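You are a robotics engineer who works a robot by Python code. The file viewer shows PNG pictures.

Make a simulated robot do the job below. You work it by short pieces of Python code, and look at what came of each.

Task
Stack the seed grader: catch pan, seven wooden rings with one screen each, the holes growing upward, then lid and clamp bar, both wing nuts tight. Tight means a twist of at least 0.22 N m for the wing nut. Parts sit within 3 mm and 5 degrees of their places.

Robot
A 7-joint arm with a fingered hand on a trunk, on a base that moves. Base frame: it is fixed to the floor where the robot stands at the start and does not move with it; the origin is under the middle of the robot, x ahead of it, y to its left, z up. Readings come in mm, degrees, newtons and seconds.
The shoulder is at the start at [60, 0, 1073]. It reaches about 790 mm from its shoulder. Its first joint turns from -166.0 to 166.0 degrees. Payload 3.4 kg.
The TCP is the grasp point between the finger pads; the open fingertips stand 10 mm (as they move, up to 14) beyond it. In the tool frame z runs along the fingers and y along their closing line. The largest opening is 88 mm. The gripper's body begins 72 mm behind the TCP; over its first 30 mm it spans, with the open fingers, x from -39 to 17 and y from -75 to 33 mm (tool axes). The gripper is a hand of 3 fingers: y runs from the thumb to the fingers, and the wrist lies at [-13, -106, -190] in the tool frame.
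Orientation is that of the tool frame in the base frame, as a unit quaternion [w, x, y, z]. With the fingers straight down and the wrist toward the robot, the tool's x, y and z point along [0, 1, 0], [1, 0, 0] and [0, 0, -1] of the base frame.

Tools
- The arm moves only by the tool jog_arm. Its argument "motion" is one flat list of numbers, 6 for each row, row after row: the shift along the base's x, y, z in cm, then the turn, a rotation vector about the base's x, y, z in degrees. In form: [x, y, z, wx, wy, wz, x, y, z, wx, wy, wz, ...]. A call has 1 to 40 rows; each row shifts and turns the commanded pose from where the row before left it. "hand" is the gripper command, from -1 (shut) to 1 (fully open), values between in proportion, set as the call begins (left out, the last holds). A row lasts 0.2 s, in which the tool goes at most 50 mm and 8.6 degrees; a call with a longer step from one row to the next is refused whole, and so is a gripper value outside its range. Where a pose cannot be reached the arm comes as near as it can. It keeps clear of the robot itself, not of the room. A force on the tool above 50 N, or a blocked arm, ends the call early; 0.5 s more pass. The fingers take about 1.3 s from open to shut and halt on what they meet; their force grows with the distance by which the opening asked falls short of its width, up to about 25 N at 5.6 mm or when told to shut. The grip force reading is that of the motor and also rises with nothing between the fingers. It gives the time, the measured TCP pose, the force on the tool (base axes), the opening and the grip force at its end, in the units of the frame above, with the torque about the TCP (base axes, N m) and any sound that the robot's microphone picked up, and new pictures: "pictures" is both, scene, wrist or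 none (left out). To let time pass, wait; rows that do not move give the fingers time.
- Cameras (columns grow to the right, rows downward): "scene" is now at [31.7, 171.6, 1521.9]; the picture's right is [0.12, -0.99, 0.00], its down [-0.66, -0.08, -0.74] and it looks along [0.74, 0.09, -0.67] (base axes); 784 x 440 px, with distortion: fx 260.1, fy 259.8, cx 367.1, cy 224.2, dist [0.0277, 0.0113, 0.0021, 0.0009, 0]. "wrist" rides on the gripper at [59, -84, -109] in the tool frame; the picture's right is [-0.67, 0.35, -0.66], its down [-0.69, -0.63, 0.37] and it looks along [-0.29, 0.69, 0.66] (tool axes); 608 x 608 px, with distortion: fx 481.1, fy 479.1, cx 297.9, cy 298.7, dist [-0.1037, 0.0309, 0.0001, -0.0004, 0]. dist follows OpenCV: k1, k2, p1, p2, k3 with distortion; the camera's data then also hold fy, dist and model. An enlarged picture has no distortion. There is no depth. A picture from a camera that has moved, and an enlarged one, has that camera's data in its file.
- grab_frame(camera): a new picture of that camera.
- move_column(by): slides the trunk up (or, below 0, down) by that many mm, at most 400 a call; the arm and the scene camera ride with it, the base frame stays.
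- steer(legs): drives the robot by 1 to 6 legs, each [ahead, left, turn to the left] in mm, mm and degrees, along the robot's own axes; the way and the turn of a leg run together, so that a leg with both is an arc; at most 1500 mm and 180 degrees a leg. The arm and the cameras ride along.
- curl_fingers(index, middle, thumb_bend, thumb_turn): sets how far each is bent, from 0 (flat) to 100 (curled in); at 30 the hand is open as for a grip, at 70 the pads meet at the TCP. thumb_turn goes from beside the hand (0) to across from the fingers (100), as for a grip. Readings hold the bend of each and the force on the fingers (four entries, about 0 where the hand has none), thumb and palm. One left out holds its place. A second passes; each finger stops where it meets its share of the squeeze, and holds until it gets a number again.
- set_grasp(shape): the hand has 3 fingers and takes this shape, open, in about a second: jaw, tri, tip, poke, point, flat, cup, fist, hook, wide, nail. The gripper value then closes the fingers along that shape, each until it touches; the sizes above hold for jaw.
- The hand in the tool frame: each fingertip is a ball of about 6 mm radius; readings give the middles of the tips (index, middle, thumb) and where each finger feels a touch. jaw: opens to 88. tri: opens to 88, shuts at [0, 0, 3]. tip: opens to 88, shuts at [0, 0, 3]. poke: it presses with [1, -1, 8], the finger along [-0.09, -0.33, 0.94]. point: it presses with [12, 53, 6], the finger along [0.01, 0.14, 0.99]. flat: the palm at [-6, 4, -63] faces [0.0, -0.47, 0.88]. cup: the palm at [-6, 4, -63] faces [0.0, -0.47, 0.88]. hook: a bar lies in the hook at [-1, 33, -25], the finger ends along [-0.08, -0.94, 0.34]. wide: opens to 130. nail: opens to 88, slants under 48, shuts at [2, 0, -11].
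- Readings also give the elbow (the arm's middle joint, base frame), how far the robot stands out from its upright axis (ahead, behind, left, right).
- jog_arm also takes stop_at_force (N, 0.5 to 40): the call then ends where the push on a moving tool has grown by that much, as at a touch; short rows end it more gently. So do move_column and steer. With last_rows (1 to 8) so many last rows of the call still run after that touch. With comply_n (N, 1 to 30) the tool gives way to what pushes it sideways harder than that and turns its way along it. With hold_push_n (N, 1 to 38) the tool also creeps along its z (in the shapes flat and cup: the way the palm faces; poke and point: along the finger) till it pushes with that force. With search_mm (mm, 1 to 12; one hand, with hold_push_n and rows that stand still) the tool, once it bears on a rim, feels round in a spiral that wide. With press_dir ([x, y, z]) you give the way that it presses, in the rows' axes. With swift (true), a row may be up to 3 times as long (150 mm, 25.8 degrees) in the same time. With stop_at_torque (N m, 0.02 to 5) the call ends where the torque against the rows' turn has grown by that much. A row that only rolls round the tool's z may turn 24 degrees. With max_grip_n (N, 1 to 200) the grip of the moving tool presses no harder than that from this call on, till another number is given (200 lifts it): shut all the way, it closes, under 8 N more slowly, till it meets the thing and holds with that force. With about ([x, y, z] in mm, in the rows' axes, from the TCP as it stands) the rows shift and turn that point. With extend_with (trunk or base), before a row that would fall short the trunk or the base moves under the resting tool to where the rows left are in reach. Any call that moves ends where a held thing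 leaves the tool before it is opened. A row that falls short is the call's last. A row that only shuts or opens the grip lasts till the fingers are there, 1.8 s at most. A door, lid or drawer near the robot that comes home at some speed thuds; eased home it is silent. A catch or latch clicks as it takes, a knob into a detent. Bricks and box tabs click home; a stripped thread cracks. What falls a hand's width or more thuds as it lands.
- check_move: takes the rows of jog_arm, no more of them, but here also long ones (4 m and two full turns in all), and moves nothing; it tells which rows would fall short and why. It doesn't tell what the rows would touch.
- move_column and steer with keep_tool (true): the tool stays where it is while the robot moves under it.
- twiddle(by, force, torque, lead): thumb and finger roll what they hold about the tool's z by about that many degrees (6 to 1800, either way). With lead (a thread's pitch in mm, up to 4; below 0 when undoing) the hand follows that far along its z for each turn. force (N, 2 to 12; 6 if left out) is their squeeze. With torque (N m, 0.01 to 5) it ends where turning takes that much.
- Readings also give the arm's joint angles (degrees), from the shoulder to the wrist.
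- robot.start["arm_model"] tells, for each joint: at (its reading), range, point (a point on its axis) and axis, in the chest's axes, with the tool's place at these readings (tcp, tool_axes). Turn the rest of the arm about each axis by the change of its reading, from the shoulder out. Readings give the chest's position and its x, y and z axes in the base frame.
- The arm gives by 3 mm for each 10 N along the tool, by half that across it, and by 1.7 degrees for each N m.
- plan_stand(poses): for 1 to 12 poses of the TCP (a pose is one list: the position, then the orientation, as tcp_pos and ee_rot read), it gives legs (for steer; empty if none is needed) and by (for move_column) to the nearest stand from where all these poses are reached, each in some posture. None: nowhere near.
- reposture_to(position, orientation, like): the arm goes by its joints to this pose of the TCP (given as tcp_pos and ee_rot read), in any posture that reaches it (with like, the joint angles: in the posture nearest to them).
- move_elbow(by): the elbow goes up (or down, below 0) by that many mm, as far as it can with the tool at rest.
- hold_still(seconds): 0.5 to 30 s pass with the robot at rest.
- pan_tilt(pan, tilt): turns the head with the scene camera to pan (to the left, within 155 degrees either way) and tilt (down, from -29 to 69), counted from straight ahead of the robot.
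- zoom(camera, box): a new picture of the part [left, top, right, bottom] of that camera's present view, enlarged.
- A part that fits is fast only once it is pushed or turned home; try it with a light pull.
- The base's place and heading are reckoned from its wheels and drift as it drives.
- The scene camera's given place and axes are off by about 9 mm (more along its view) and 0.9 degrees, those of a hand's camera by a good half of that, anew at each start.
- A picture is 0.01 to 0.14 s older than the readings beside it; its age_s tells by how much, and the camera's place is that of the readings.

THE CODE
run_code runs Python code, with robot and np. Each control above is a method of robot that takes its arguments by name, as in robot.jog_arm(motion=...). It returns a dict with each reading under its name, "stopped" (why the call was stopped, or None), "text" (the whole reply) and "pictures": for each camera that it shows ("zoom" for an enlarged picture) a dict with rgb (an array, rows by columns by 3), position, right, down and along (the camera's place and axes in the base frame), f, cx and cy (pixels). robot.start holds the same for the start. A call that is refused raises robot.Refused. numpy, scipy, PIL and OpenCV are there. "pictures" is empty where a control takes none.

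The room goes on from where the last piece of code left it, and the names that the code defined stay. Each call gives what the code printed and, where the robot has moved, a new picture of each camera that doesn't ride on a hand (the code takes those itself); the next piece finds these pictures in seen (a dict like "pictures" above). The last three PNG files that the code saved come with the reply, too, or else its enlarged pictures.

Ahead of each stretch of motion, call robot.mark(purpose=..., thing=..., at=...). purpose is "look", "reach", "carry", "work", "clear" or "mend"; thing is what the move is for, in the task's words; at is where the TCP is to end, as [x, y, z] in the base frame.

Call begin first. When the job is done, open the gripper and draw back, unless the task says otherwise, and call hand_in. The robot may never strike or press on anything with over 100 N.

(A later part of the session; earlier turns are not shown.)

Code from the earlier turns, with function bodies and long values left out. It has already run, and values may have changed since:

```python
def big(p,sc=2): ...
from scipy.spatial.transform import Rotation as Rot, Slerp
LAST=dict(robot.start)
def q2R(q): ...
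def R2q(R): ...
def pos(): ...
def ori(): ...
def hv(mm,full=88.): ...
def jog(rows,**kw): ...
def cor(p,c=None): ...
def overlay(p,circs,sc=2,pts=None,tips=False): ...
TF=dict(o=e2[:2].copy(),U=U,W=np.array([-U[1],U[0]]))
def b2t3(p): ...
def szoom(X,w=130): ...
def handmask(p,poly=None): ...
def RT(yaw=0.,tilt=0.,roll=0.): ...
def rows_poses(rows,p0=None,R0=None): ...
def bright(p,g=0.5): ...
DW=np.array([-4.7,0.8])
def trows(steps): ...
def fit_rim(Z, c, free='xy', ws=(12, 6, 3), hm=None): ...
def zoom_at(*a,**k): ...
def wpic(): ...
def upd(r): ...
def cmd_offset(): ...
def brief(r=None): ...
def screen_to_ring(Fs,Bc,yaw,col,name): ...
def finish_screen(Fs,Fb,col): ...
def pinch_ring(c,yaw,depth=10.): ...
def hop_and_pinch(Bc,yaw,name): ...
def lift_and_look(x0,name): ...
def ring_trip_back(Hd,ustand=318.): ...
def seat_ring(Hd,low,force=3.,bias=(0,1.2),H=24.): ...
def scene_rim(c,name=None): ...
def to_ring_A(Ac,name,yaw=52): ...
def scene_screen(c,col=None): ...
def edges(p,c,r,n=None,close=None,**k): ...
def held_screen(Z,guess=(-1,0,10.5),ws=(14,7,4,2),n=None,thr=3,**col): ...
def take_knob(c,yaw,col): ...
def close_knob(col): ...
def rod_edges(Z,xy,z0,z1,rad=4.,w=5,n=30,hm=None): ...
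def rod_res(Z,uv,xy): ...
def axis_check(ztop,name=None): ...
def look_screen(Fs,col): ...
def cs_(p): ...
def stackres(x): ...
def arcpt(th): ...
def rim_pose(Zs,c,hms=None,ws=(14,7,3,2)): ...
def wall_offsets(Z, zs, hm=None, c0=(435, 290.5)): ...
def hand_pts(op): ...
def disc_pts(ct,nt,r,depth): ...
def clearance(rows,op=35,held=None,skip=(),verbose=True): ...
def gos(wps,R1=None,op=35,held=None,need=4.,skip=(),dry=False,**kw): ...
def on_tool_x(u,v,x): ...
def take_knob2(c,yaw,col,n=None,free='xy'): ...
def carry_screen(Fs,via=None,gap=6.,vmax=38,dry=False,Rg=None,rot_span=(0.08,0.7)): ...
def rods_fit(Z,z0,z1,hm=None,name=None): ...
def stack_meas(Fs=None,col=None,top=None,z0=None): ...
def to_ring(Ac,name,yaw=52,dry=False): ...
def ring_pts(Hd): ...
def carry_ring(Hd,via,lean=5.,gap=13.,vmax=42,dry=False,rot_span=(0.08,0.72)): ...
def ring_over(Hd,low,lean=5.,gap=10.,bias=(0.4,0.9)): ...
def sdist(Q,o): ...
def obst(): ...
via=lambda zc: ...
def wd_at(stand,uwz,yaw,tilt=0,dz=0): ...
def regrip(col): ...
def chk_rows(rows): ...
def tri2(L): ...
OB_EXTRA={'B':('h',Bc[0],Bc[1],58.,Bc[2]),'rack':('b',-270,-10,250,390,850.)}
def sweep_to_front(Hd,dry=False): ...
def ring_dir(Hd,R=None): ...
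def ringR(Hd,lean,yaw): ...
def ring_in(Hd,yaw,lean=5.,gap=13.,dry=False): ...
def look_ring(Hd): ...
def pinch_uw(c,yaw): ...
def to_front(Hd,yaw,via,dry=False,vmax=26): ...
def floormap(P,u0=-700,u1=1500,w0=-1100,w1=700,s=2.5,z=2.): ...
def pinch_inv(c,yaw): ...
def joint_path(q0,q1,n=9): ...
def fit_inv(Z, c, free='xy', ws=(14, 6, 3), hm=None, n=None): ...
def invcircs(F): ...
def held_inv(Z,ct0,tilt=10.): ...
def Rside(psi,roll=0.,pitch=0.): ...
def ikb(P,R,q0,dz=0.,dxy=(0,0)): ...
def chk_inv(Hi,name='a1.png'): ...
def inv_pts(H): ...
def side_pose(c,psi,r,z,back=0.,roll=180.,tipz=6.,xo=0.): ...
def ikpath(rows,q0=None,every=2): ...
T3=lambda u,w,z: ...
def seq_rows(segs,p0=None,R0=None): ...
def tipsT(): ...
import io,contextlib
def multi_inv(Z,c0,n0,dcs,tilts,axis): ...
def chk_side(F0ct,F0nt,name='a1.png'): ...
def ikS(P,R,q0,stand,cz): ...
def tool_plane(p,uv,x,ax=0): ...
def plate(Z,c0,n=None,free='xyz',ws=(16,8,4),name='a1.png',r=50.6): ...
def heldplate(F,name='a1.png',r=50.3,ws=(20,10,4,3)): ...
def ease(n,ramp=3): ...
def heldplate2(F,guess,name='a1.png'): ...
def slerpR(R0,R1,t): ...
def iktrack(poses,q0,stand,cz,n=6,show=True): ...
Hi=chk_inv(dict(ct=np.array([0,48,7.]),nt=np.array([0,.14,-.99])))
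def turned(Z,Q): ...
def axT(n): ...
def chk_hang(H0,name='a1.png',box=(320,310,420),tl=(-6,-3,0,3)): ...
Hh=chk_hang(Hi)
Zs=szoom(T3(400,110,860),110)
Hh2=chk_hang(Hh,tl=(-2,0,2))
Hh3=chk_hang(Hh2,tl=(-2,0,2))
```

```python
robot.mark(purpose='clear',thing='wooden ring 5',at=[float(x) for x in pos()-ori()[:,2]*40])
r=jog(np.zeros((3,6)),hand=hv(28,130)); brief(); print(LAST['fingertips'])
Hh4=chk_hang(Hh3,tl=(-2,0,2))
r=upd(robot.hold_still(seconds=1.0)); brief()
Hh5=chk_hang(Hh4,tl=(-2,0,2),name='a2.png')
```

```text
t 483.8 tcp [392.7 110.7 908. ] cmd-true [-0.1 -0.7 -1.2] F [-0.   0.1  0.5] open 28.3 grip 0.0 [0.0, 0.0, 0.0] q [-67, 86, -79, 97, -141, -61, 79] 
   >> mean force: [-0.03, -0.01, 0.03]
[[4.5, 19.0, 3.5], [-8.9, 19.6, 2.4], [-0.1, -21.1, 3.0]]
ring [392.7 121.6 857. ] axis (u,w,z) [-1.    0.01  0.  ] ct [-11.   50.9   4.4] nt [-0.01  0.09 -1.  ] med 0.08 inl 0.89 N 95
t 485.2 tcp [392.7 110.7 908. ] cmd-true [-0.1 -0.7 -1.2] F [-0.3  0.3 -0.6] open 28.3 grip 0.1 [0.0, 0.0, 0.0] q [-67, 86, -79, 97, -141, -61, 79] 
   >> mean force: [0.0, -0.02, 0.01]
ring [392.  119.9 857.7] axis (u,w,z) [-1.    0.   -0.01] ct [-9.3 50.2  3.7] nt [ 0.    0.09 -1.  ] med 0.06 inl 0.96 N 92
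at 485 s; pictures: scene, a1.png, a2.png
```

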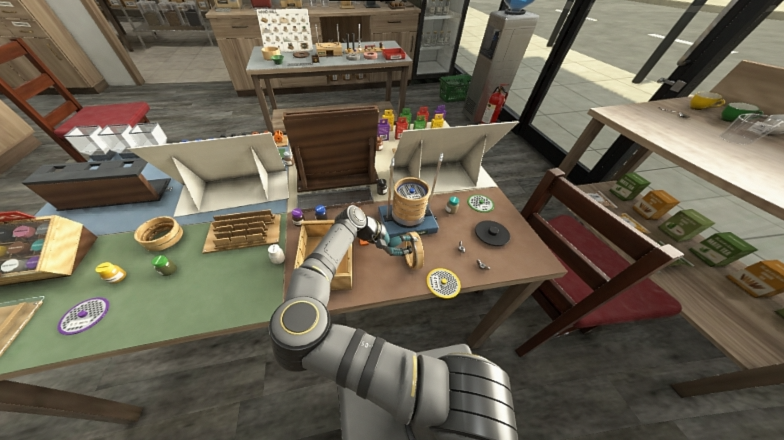

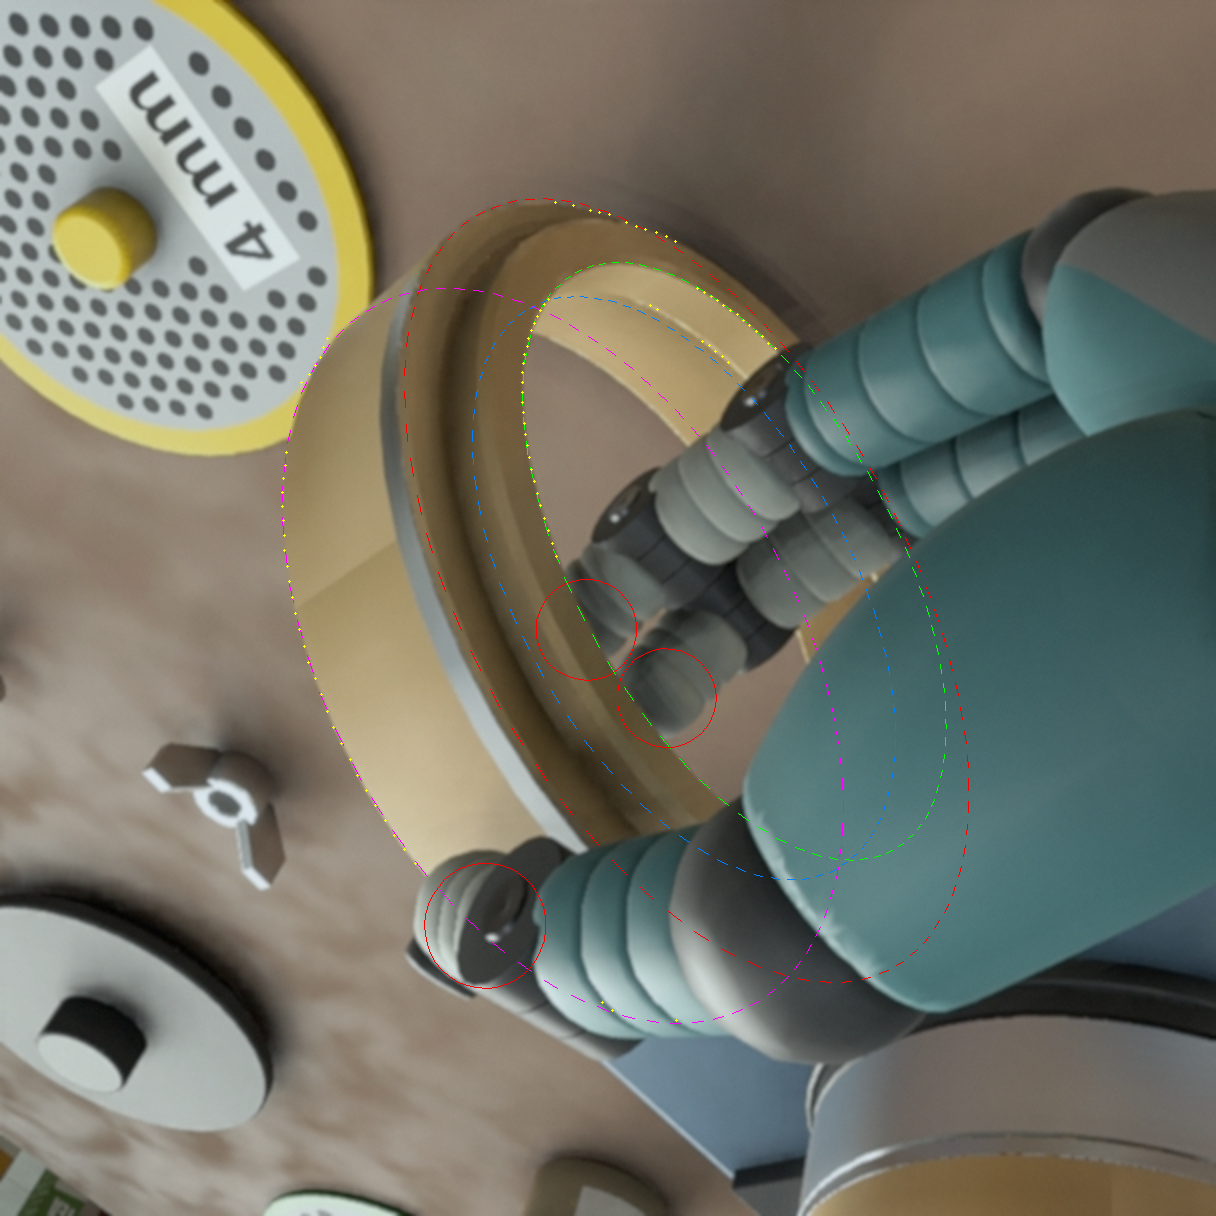

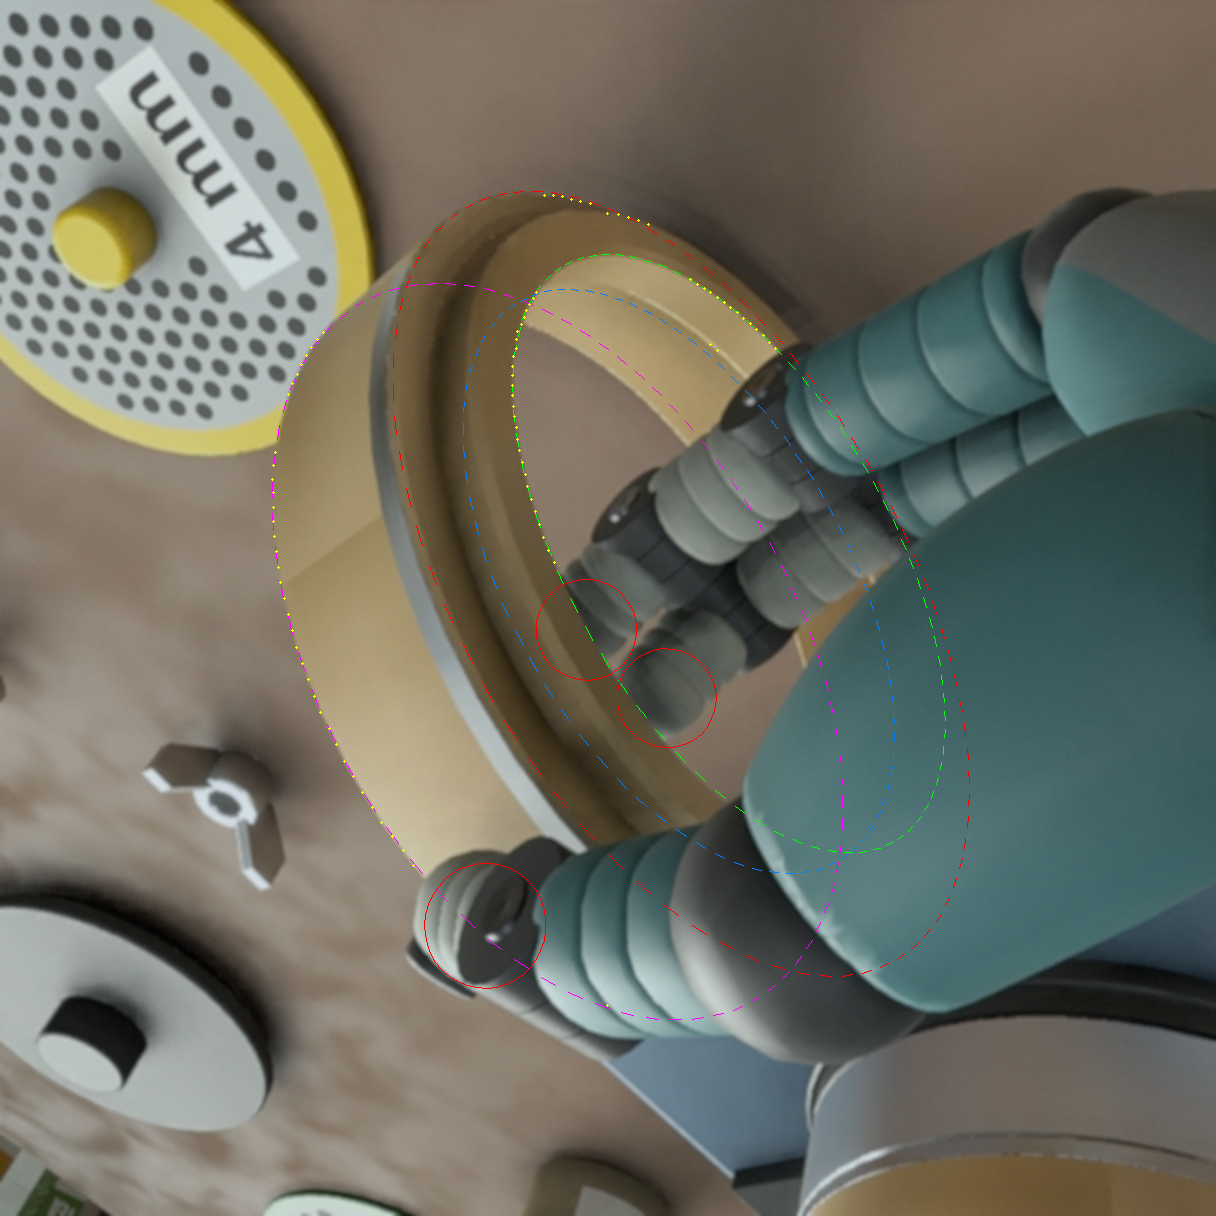

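```python
Hh6=chk_hang(Hh5,tl=(0,),name='a2.png')
cS=b2t3(Hh6['c']); urim=cS[0]+24; print(cS)
zB=858.5+54.6
def path_multi(keys,step=30.,wstep=7.5,ramp=3):
    # smooth path through (P,R) keys: even pace, eased ends, rounded corners
    p=pos()+cmd_offset(); R=ori(); Ps=[p]+[k[0] for k in keys]; Rs=Rot.from_matrix([R]+[k[1] for k in keys])
    T=[0.]
    for i in range(len(keys)):
        T.append(T[-1]+max(np.linalg.norm(Ps[i+1]-Ps[i])/(keys[i][2] if len(keys[i])>2 else step),np.degrees((Rs[i+1]*Rs[i].inv()).magnitude())/wstep,1e-3))
    T=np.array(T); n=int(np.ceil(T[-1])); t=np.linspace(0,T[-1],n+1); Ps=np.array(Ps)
    Q=np.stack([np.interp(t,T,Ps[:,j]) for j in range(3)],1); RR=Slerp(T,Rs)(np.clip(t,0,T[-1]))
    rows=np.c_[np.diff(Q,axis=0)/10,(RR[1:]*RR[:-1].inv()).as_rotvec(degrees=True)]
    k=np.ones(ramp)/ramp; sm=np.stack([np.convolve(rows[:,j],k) for j in range(6)],1)
    Rt=Rot.identity()
    for r_ in sm: Rt=Rot.from_rotvec(r_[3:],degrees=True)*Rt
    e=(Rs[-1]*(Rt*Rs[0]).inv()).as_rotvec(degrees=True); sm[-1,3:]+=e/2; sm[-2,3:]+=e/2
    return sm
RB=Rside(90,180,5.)
OB_EXTRA['ring5']=('b',cS[0]-5,cS[0]+24,cS[1]-58,cS[1]+58,916.5)
for mid in ((cS[0]+10,140,995,-35),(cS[0]+10,150,985,-40),(cS[0]+10,130,990,-30)):
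    keys=[(pos()+[0,0,0]-np.r_[TF['U'],0]*32,ori(),14),(T3(cS[0]-30,118,965),slerpR(ori(),RT(0,mid[3]),0.3)),(T3(*mid[:3]),RT(0,mid[3])),(T3(urim+40,cS[1],965),slerpR(RB,RT(0,mid[3]),0.3)),(T3(urim+32,cS[1],zB),RB)]
    rows=path_multi(keys); print(mid,len(rows),chk_rows(rows).split('\n')[0][:200]); clearance(rows[3:]*0+rows[3:] if 0 else rows,op=30)
ikpath(rows,every=3)
```

```text
ring [392.2 119.9 857.6] axis (u,w,z) [-1.  0. -0.] ct [-9.3 50.3  3.8] nt [-0.    0.09 -1.  ] med 0.05 inl 0.98 N 91
[392.16 119.89 857.59]
(np.float64(402.157940925597), 140, 995, -35) 42 would fall short: row 18, 19, 20, 21 (row 18: joint 7 at its end (1 is at the shoulder); short by 4.0 mm and 4.0 degrees; another posture of the arm reaches the last pose; with extend_with the robot l
clearance (42 rows): ring5 -14.1 (row 0, pt 8)
(np.float64(402.157940925597), 150, 985, -40) 43 would fall short: row 19, 20, 21, 22 (row 19: joint 7 at its end (1 is at the shoulder); short by 10.0 mm and 11.0 degrees; another posture of the arm reaches the last pose; with extend_with the robot
clearance (43 rows): ring5 -14.1 (row 0, pt 8)
(np.float64(402.157940925597), 130, 990, -30) 41 would fall short: row 18, 19, 20, 21 (row 18: joint 7 at its end (1 is at the shoulder); short by 10.0 mm and 11.0 degrees; another posture of the arm reaches the last pose; with extend_with the robot
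clearance (41 rows): ring5 -14.1 (row 0, pt 8)
0 [388. 110. 907.] [-69, 96, -86, 96, -129, -68, 73] err 0.0 wrist [ 208.  124. 1029.] elbow [  95. -167. 1050.]
3 [362. 112. 916.] [-70, 94, -88, 95, -128, -71, 77] err 0.0 wrist [ 191.  124. 1050.] elbow [  91. -172. 1061.]
6 [362. 116. 946.] [-69, 85, -93, 101, -120, -70, 80] err 0.0 wrist [ 229.  114. 1118.] elbow [  94. -168. 1105.]
9 [366. 119. 967.] [-69, 75, -96, 108, -111, -66, 83] err 0.0 wrist [ 277.   89. 1164.] elbow [ 103. -170. 1151.]
12 [375. 122. 973.] [-69, 63, -96, 118, -101, -58, 82] err 0.0 wrist [ 328.   52. 1174.] elbow [ 119. -179. 1199.]
15 [385. 125. 979.] [-70, 49, -95, 127, -87, -48, 76] err 0.0 wrist [ 371.   11. 1164.] elbow [ 153. -194. 1253.]
18 [394. 128. 985.] [-69, 35, -93, 136, -64, -44, 60] err 0.0 wrist [ 401.  -28. 1137.] elbow [ 199. -207. 1294.]
21 [404. 129. 988.] [-62, 25, -87, 141, -47, -46, 53] err 0.0 wrist [ 417.  -50. 1111.] elbow [ 240. -208. 1314.]
24 [416. 127. 983.] [-48, 11, -73, 133, -75, -27, 84] err 0.0 wrist [ 437.  -25. 1138.] elbow [ 302. -228. 1333.]
27 [429. 125. 978.] [-43, 32, -79, 121, -97, -49, 130] err 0.0 wrist [ 470.   10. 1158.] elbow [ 250. -163. 1296.]
30 [441. 123. 972.] [-31, 53, -82, 107, -97, -77, 153] err 0.0 wrist [ 514.   45. 1162.] elbow [ 244.  -95. 1234.]
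33 [453. 120. 965.] [-17, 59, -75, 93, -101, -92, 171] err 0.0 wrist [ 563.   75. 1147.] elbow [ 290.  -65. 1207.]
36 [453. 120. 941.] [-7, 71, -74, 82, -94, -108, 172] err 8.4 wrist [ 601.   97. 1099.] elbow [ 325.  -40. 1155.]
39 [449. 120. 916.] [2, 76, -65, 72, -94, -114, 172] err 16.9 wrist [ 628.  106. 1040.] elbow [ 365.  -37. 1128.]
40 [448. 120. 913.] [3, 77, -63, 71, -94, -115, 172] err 18.0 wrist [ 631.  107. 1032.] elbow [ 370.  -37. 1125.]
at 485 s; pictures: scene, a2.png
```

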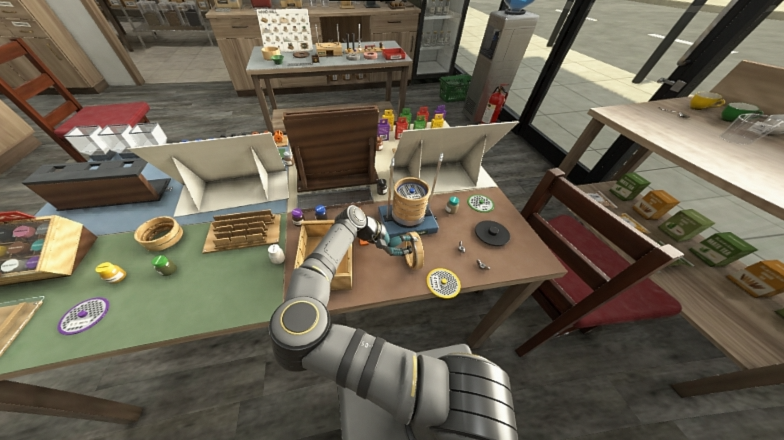

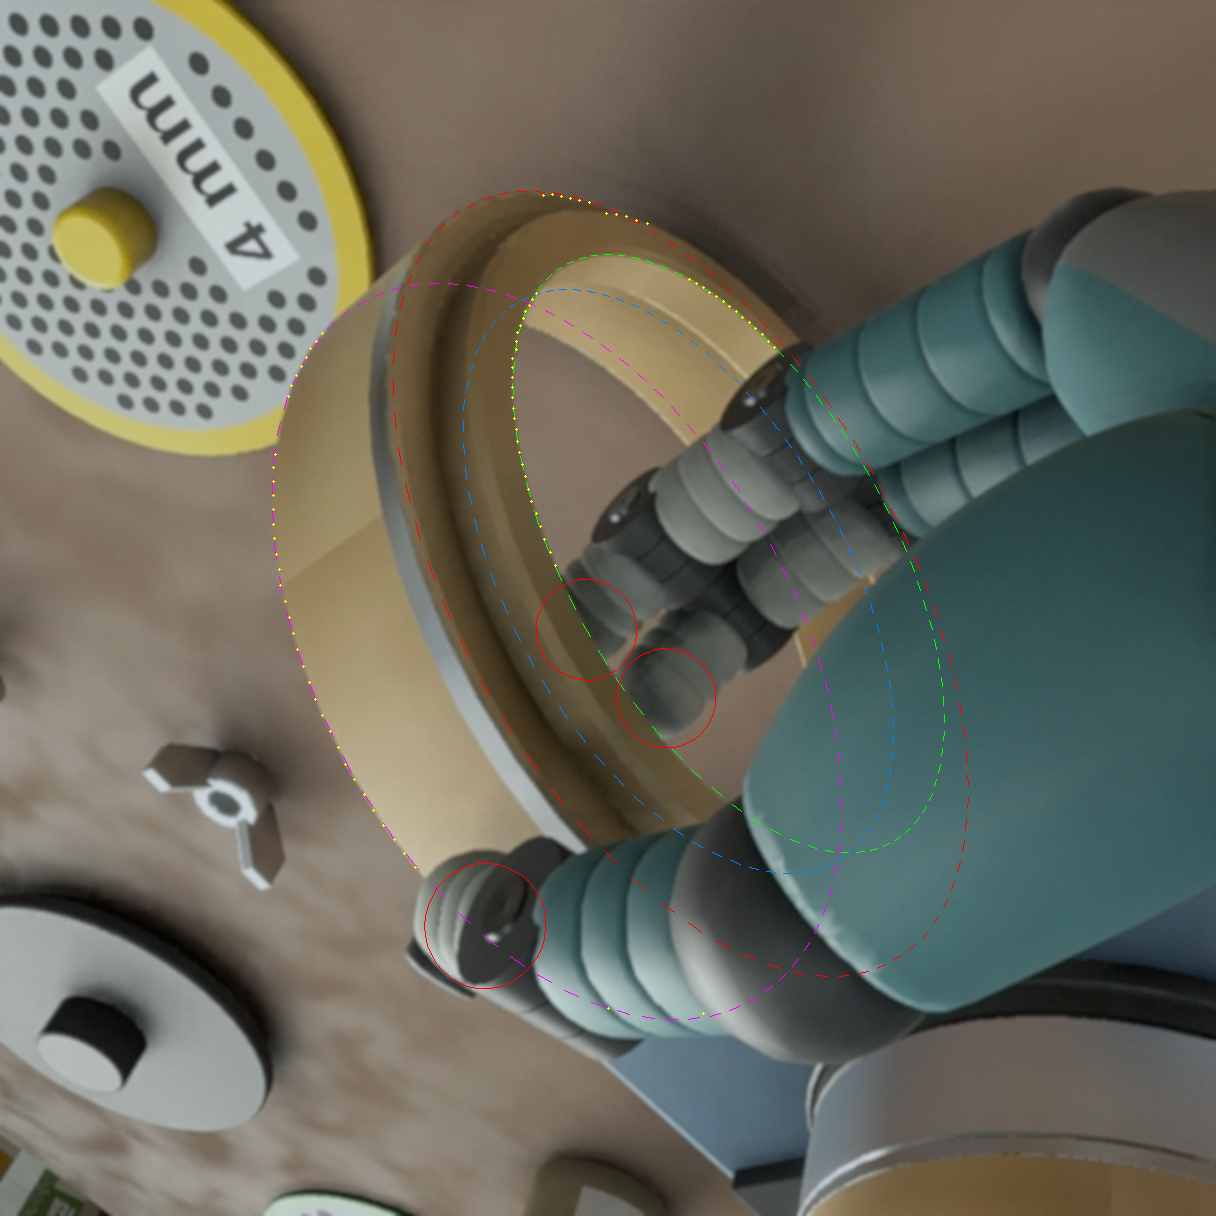

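```python
Rm=RT(0,-25)
keys=[(pos()+cmd_offset()-np.r_[TF['U'],0]*34,ori(),12),(T3(cS[0]-32,118,965),slerpR(ori(),Rm,0.3)),(T3(400,125,1000),Rm)]
rows=path_multi(keys); print(len(rows),chk_rows(rows).split('\n')[0][:200]); clearance(rows,op=30,skip=('ring5',))
H=hand_pts(30)
for i,(p,R_) in enumerate(rows_poses(rows,p0=pos()+cmd_offset())):
    X=p+H[:,:3]@R_.T; Q=np.array([b2t3(x) for x in X]); print(i,round((sdist(Q,OB_EXTRA['ring5'])-H[:,3]).min()),end='; ')
r=jog(rows); brief()
Zs=szoom(T3(400,120,900),150); big(Zs,2).save('a1.png')
for ps in ((urim+45,cS[1],975,25),):
    RBh=Rside(90,180,ps[3])
    for like in ([51,56,19,70,25,91,46],[80,85,85,90,135,-85,-85]):
        qB,e,m=ikb(T3(*ps[:3]),RBh,like); print(qB.round(),e,m); joint_path(LAST['joint angles'],qB,7)
```

```text
23 every row is in reach
clearance (23 rows): 
0 -10; 1 -2; 2 9; 3 16; 4 21; 5 21; 6 22; 7 27; 8 33; 9 38; 10 40; 11 42; 12 45; 13 47; 14 51; 15 54; 16 58; 17 60; 18 60; 19 61; 20 62; 21 63; 22 63; t 490.9 tcp [ 399.5  125.3 1001.4] cmd-true [ 0.7  0.3 -0.9] F [ 0.  -0.1  0.3] open 28.4 grip 0.0 [0.1, 0.0, 0.0] q [-69, 34, -96, 140, -53, -49, 63] 
[45. 39. 16. 79. 14. 78. 55.] 1.953198765680671e-13 37.13231414478945
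0.00 tcp [ 401.  125. 1002.] wrist [ 414.  -51. 1130.] elbow [ 205. -211. 1299.] tool z -0.91
0.17 tcp [484. 149. 972.] wrist [ 428.   -7. 1113.] elbow [ 228. -169. 1290.] tool z -0.93
0.33 tcp [541. 143. 931.] wrist [ 446.   33. 1092.] elbow [ 264. -136. 1282.] tool z -0.97
0.50 tcp [560. 122. 888.] wrist [ 468.   66. 1077.] elbow [ 309. -117. 1274.] tool z -1.0
0.67 tcp [538. 105. 864.] wrist [ 495.   94. 1077.] elbow [ 358. -112. 1268.] tool z -0.95
0.83 tcp [493. 108. 887.] wrist [ 535.  111. 1101.] elbow [ 407. -124. 1264.] tool z -0.76
1.00 tcp [461. 120. 975.] wrist [ 588.  107. 1151.] elbow [ 451. -151. 1261.] tool z -0.42
[ 78.  79.  91.  79. 128. -92. -86.] 1.321837023448e-13 23.305920025454682
0.00 tcp [ 401.  125. 1002.] wrist [ 414.  -51. 1130.] elbow [ 205. -211. 1299.] tool z -0.91
0.17 tcp [403. 200. 970.] wrist [ 406.    2. 1061.] elbow [ 218. -141. 1266.] tool z -0.8
0.33 tcp [436. 235. 910.] wrist [394.  29. 967.] elbow [ 268.  -84. 1230.] tool z -0.69
0.50 tcp [492. 212. 842.] wrist [362.  48. 901.] elbow [ 343.  -57. 1195.] tool z -0.7
0.67 tcp [513. 144. 784.] wrist [345.  95. 912.] elbow [ 429.  -67. 1166.] tool z -0.9
0.83 tcp [465. 108. 802.] wrist [ 413.  148. 1009.] elbow [ 509. -117. 1145.] tool z -0.94
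1.00 tcp [461. 120. 975.] wrist [ 588.  107. 1151.] elbow [ 567. -204. 1128.] tool z -0.42
at 491 s; pictures: scene, a1.png
```

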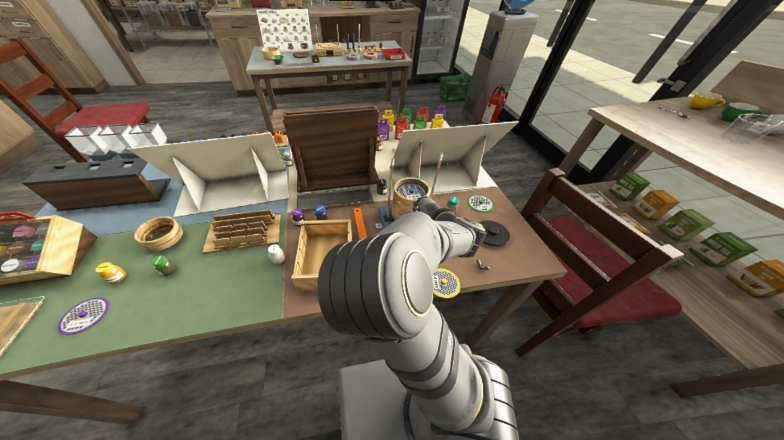

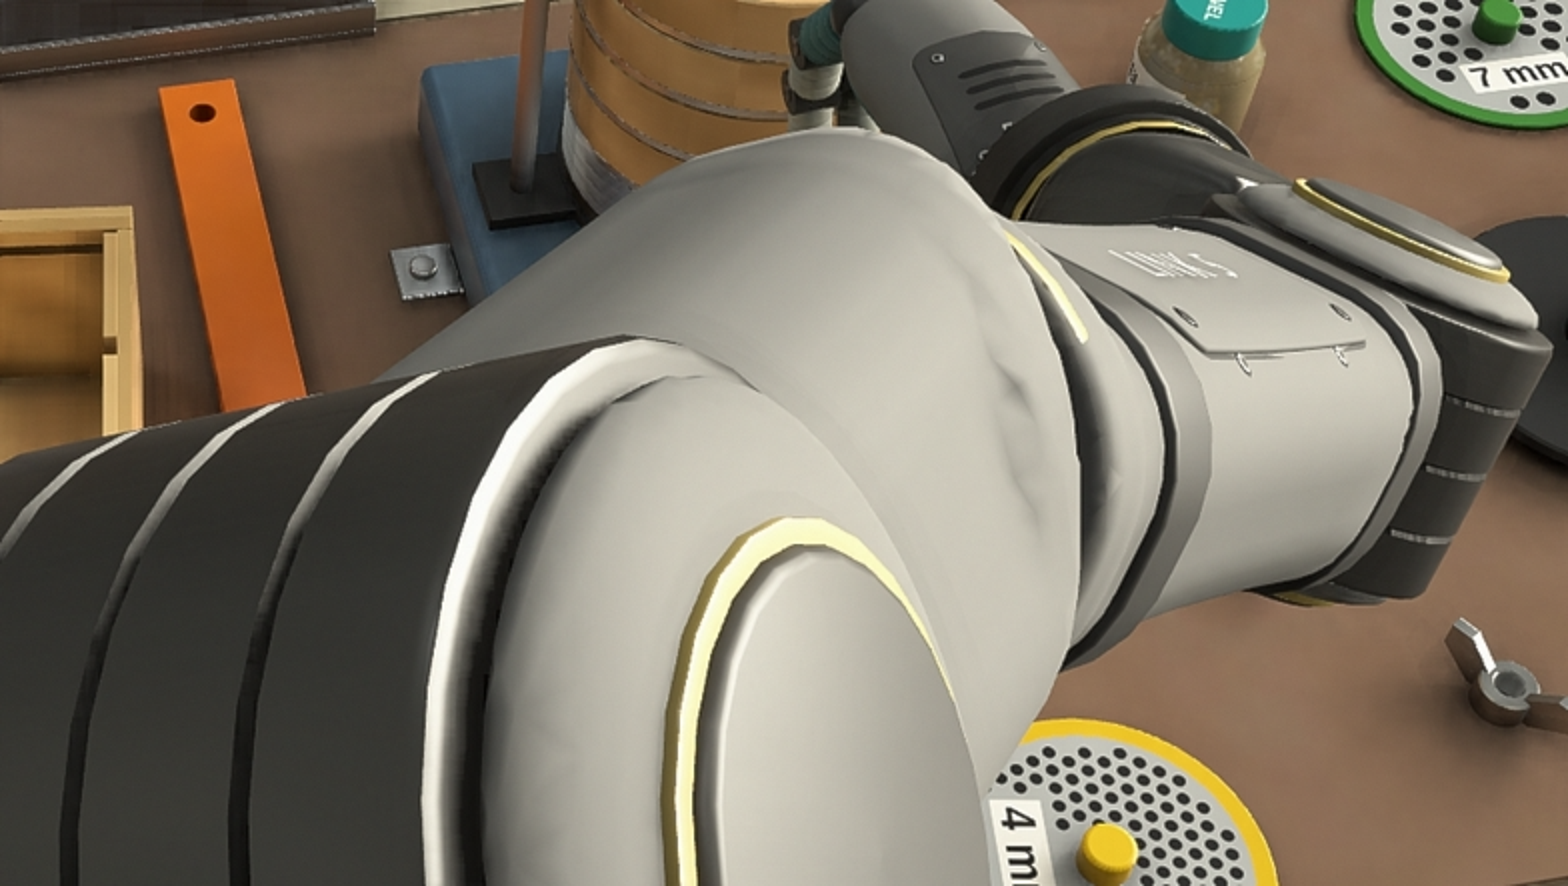

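```python
for f,P_ in ((0.25,(460,115,1000)),(0.4,(470,115,995)),(0.55,(470,118,985))):
    Rx=slerpR(RT(0,0),RB,f); qx,e,m=ikb(T3(*P_),Rx,[25,20,8,105,10,50,20]); print(f,qx.round(),e,m); joint_path(LAST['joint angles'],qx,6)
```

```text
0.25 [ 37.  16.  11. 102.  16.  46. -14.] 1.1813641515309595e-13 44.57407783628082
0.00 tcp [ 401.  125. 1002.] wrist [ 414.  -51. 1130.] elbow [ 205. -211. 1299.] tool z -0.91
0.20 tcp [480. 139. 964.] wrist [ 431.  -18. 1106.] elbow [ 244. -176. 1301.] tool z -0.93
0.40 tcp [527. 128. 931.] wrist [ 447.   10. 1095.] elbow [ 288. -160. 1304.] tool z -0.96
0.60 tcp [532. 113. 916.] wrist [ 464.   35. 1107.] elbow [ 330. -163. 1308.] tool z -0.98
0.80 tcp [504. 110. 936.] wrist [ 484.   53. 1145.] elbow [ 362. -180. 1314.] tool z -0.97
1.00 tcp [ 460.  115. 1000.] wrist [ 504.   58. 1205.] elbow [ 381. -205. 1321.] tool z -0.92
0.4 [37. 24.  8. 92. 16. 59. -1.] 8.887225587130111e-14 55.31626322401691
0.00 tcp [ 401.  125. 1002.] wrist [ 414.  -51. 1130.] elbow [ 205. -211. 1299.] tool z -0.91
0.20 tcp [490. 145. 970.] wrist [ 432.  -10. 1111.] elbow [ 239. -171. 1297.] tool z -0.93
0.40 tcp [545. 134. 934.] wrist [ 452.   27. 1100.] elbow [ 283. -149. 1296.] tool z -0.96
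0.60 tcp [551. 114. 910.] wrist [ 475.   57. 1107.] elbow [ 329. -143. 1296.] tool z -0.98
0.80 tcp [517. 109. 924.] wrist [ 505.   78. 1139.] elbow [ 371. -154. 1298.] tool z -0.93
1.00 tcp [470. 115. 995.] wrist [ 541.   82. 1198.] elbow [ 403. -178. 1303.] tool z -0.8
0.55 [37. 33.  7. 82. 18. 70. 11.] 3.518297011408258e-13 45.18439175984058
0.00 tcp [ 401.  125. 1002.] wrist [ 414.  -51. 1130.] elbow [ 205. -211. 1299.] tool z -0.91
0.20 tcp [498. 151. 974.] wrist [ 432.   -2. 1115.] elbow [ 235. -167. 1292.] tool z -0.92
0.40 tcp [557. 138. 935.] wrist [ 454.   41. 1100.] elbow [ 278. -137. 1286.] tool z -0.95
0.60 tcp [561. 115. 900.] wrist [ 482.   77. 1100.] elbow [ 328. -125. 1282.] tool z -0.97
0.80 tcp [518. 109. 906.] wrist [ 520.  101. 1124.] elbow [ 378. -130. 1279.] tool z -0.88
1.00 tcp [470. 118. 985.] wrist [ 571.  103. 1177.] elbow [ 424. -153. 1279.] tool z -0.64
at 491 s; pictures: none, as the robot has not moved
```

```python
Rx=slerpR(RT(0,0),RB,0.4); Px=T3(470,115,995)
robot.mark(purpose='mend',thing='wooden ring 5, taken by its rim side',at=[float(x) for x in T3(urim-6,cS[1],zB)])
try:
    r=upd(robot.reposture_to(position=[float(x) for x in Px],orientation=[float(x) for x in R2q(Rx)],like=[37,24,8,92,16,59,-1])); brief()
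    Pb=T3(urim+30,cS[1],zB)
    rows=gos([T3(462,119,940),Pb],RB,op=30,dry=True,rot_span=(0,0.85),wmax=7,vmax=24,acc=7); ikpath(rows,every=3)
    Wp=wpic(); overlay(bright(Wp,.8),invcircs(Hh6),tips=True).save('a1.png')
except robot.Refused as e: print(e)
```

```text
t 494.2 tcp [469.5 114.4 994.6] cmd-true [0.4 0.6 0.6] F [-0.2  0.4 -0.2] open 28.4 grip 0.1 [0.0, 0.0, 0.0] q [37, 24, 8, 91, 16, 59, -2] 
clearance (15 rows): ring5 21.3 (row 14, pt 8)
every row is in reach
wrist distance 450.0 504.0
0 [470. 115. 994.] [37, 25, 8, 91, 16, 60, 0] err 0.0 wrist [ 543.   84. 1196.] elbow [ 405. -176. 1300.]
3 [467. 116. 977.] [38, 33, 8, 84, 17, 68, 10] err 0.0 wrist [ 568.  101. 1170.] elbow [ 425. -155. 1278.]
6 [464. 118. 956.] [41, 43, 11, 76, 19, 77, 24] err 0.0 wrist [ 599.  114. 1127.] elbow [ 454. -136. 1245.]
9 [458. 119. 935.] [48, 53, 19, 72, 19, 83, 40] err 0.0 wrist [ 624.  113. 1076.] elbow [ 486. -133. 1211.]
12 [449. 120. 917.] [55, 59, 28, 72, 15, 82, 51] err 0.0 wrist [ 629.  107. 1040.] elbow [ 510. -141. 1187.]
14 [446. 120. 913.] [57, 60, 32, 72, 12, 81, 53] err 0.0 wrist [ 626.  107. 1035.] elbow [ 516. -145. 1183.]
at 494 s; pictures: scene, a1.png
```

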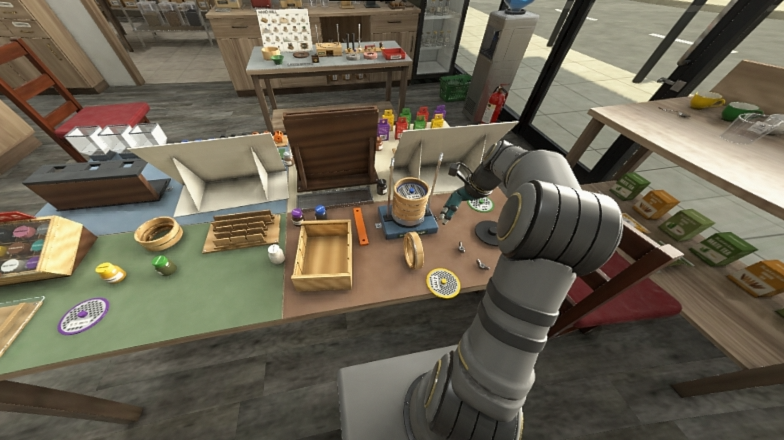

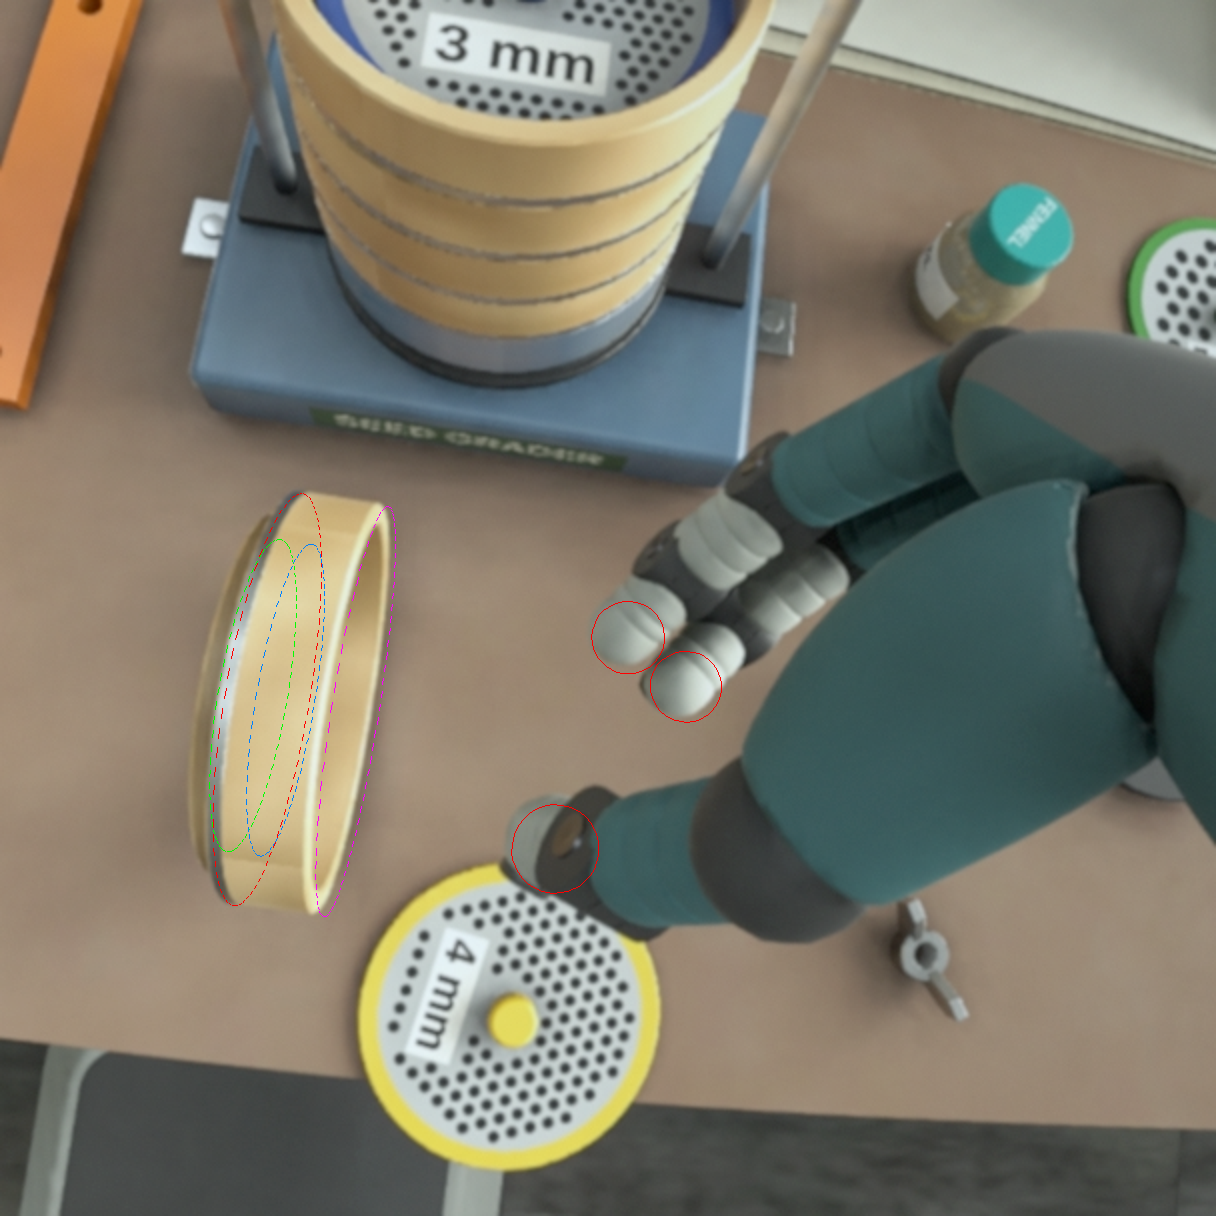

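```python
Pb=T3(urim+22,cS[1],zB)
r=gos([T3(458,119,938),Pb],RB,op=28,rot_span=(0,0.85),wmax=7,vmax=24,acc=7,need=8); brief()
def rim_side(c0,n0,name='a1.png',free='xyz',box=(290,330,420)):
    Z=zoom_at('wrist',*box); hm=handmask(Z); Q=Rot.align_vectors([[0,0,1.]],[n0])[0].as_matrix(); Zq=turned(Z,Q)
    with contextlib.redirect_stdout(io.StringIO()): F=fit_rim(Zq,Q@c0,ws=(14,8,4,2),hm=hm,free=free)
    overlay(bright(Zq,.8),[F,(F['c'],57.8)],tips=True).save(name)
    c=Q.T@F['c']; print('rim',b2t3(c).round(1),'in tool',(ori().T@(c-pos())).round(1),{k:round(float(F[k]),2) for k in ('med','inl','r') if k in F}); return c
Wp=wpic(); overlay(bright(Wp,.8),invcircs(Hh6),tips=True).save('a2.png')
```

```text
clearance (15 rows): ring5 13.3 (row 14, pt 8)
t 497.5 tcp [438.7 120.  913.1] cmd-true [-0.5 -0.1 -0.3] F [ 0.9 -0.8  0. ] open 28.4 grip 0.1 [0.0, 0.0, 0.1] q [39, 55, 4, 74, 34, 85, 41] 
at 497 s; pictures: scene, a2.png
```

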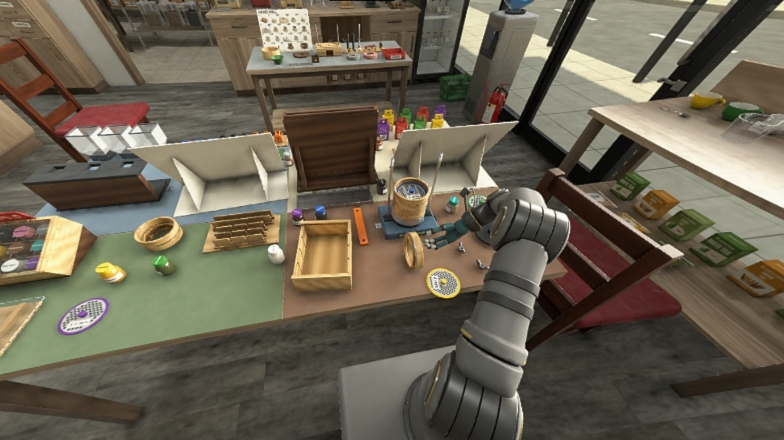

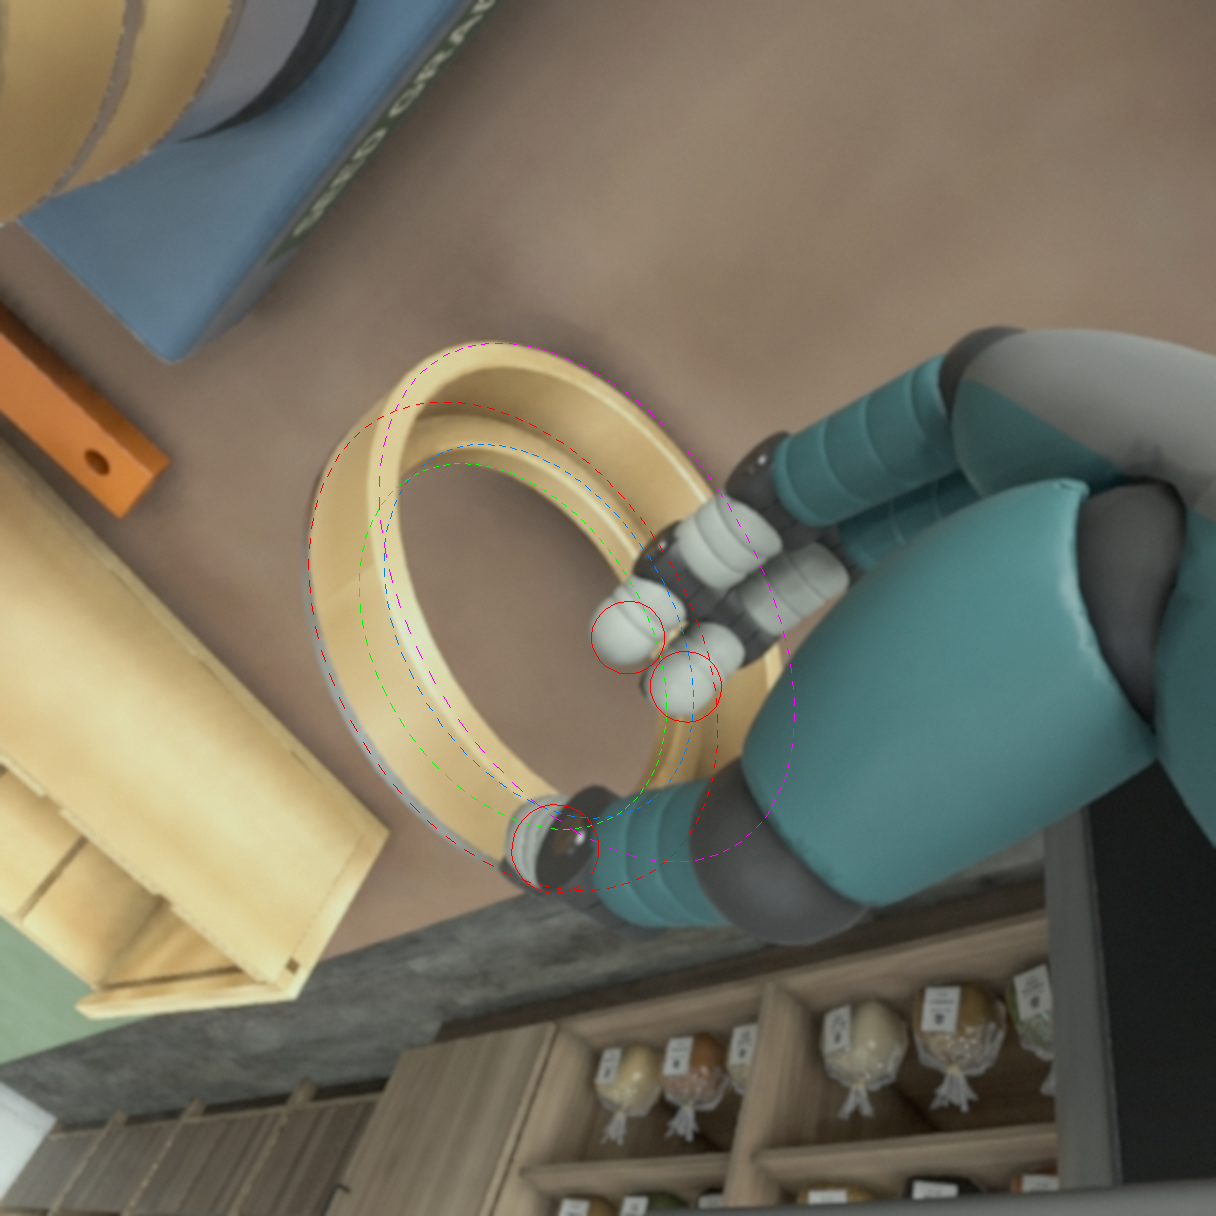

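```python
nB=-Hh6['n']
cB=rim_side(Hh6['c']+23*nB,nB)
cB2=rim_side(Hh6['c']+22.5*nB,nB,free='xy',name='a2.png')
```

```text
rim [415.3 121.5 858.4] in tool [ 1.8 52.5 27.9] {'med': 0.06, 'inl': 1.0, 'r': 52.0}
rim [414.7 121.6 857.6] in tool [ 1.8 53.3 28.6] {'med': 0.07, 'inl': 1.0, 'r': 52.0}
at 497 s; pictures: a1.png, a2.png
```

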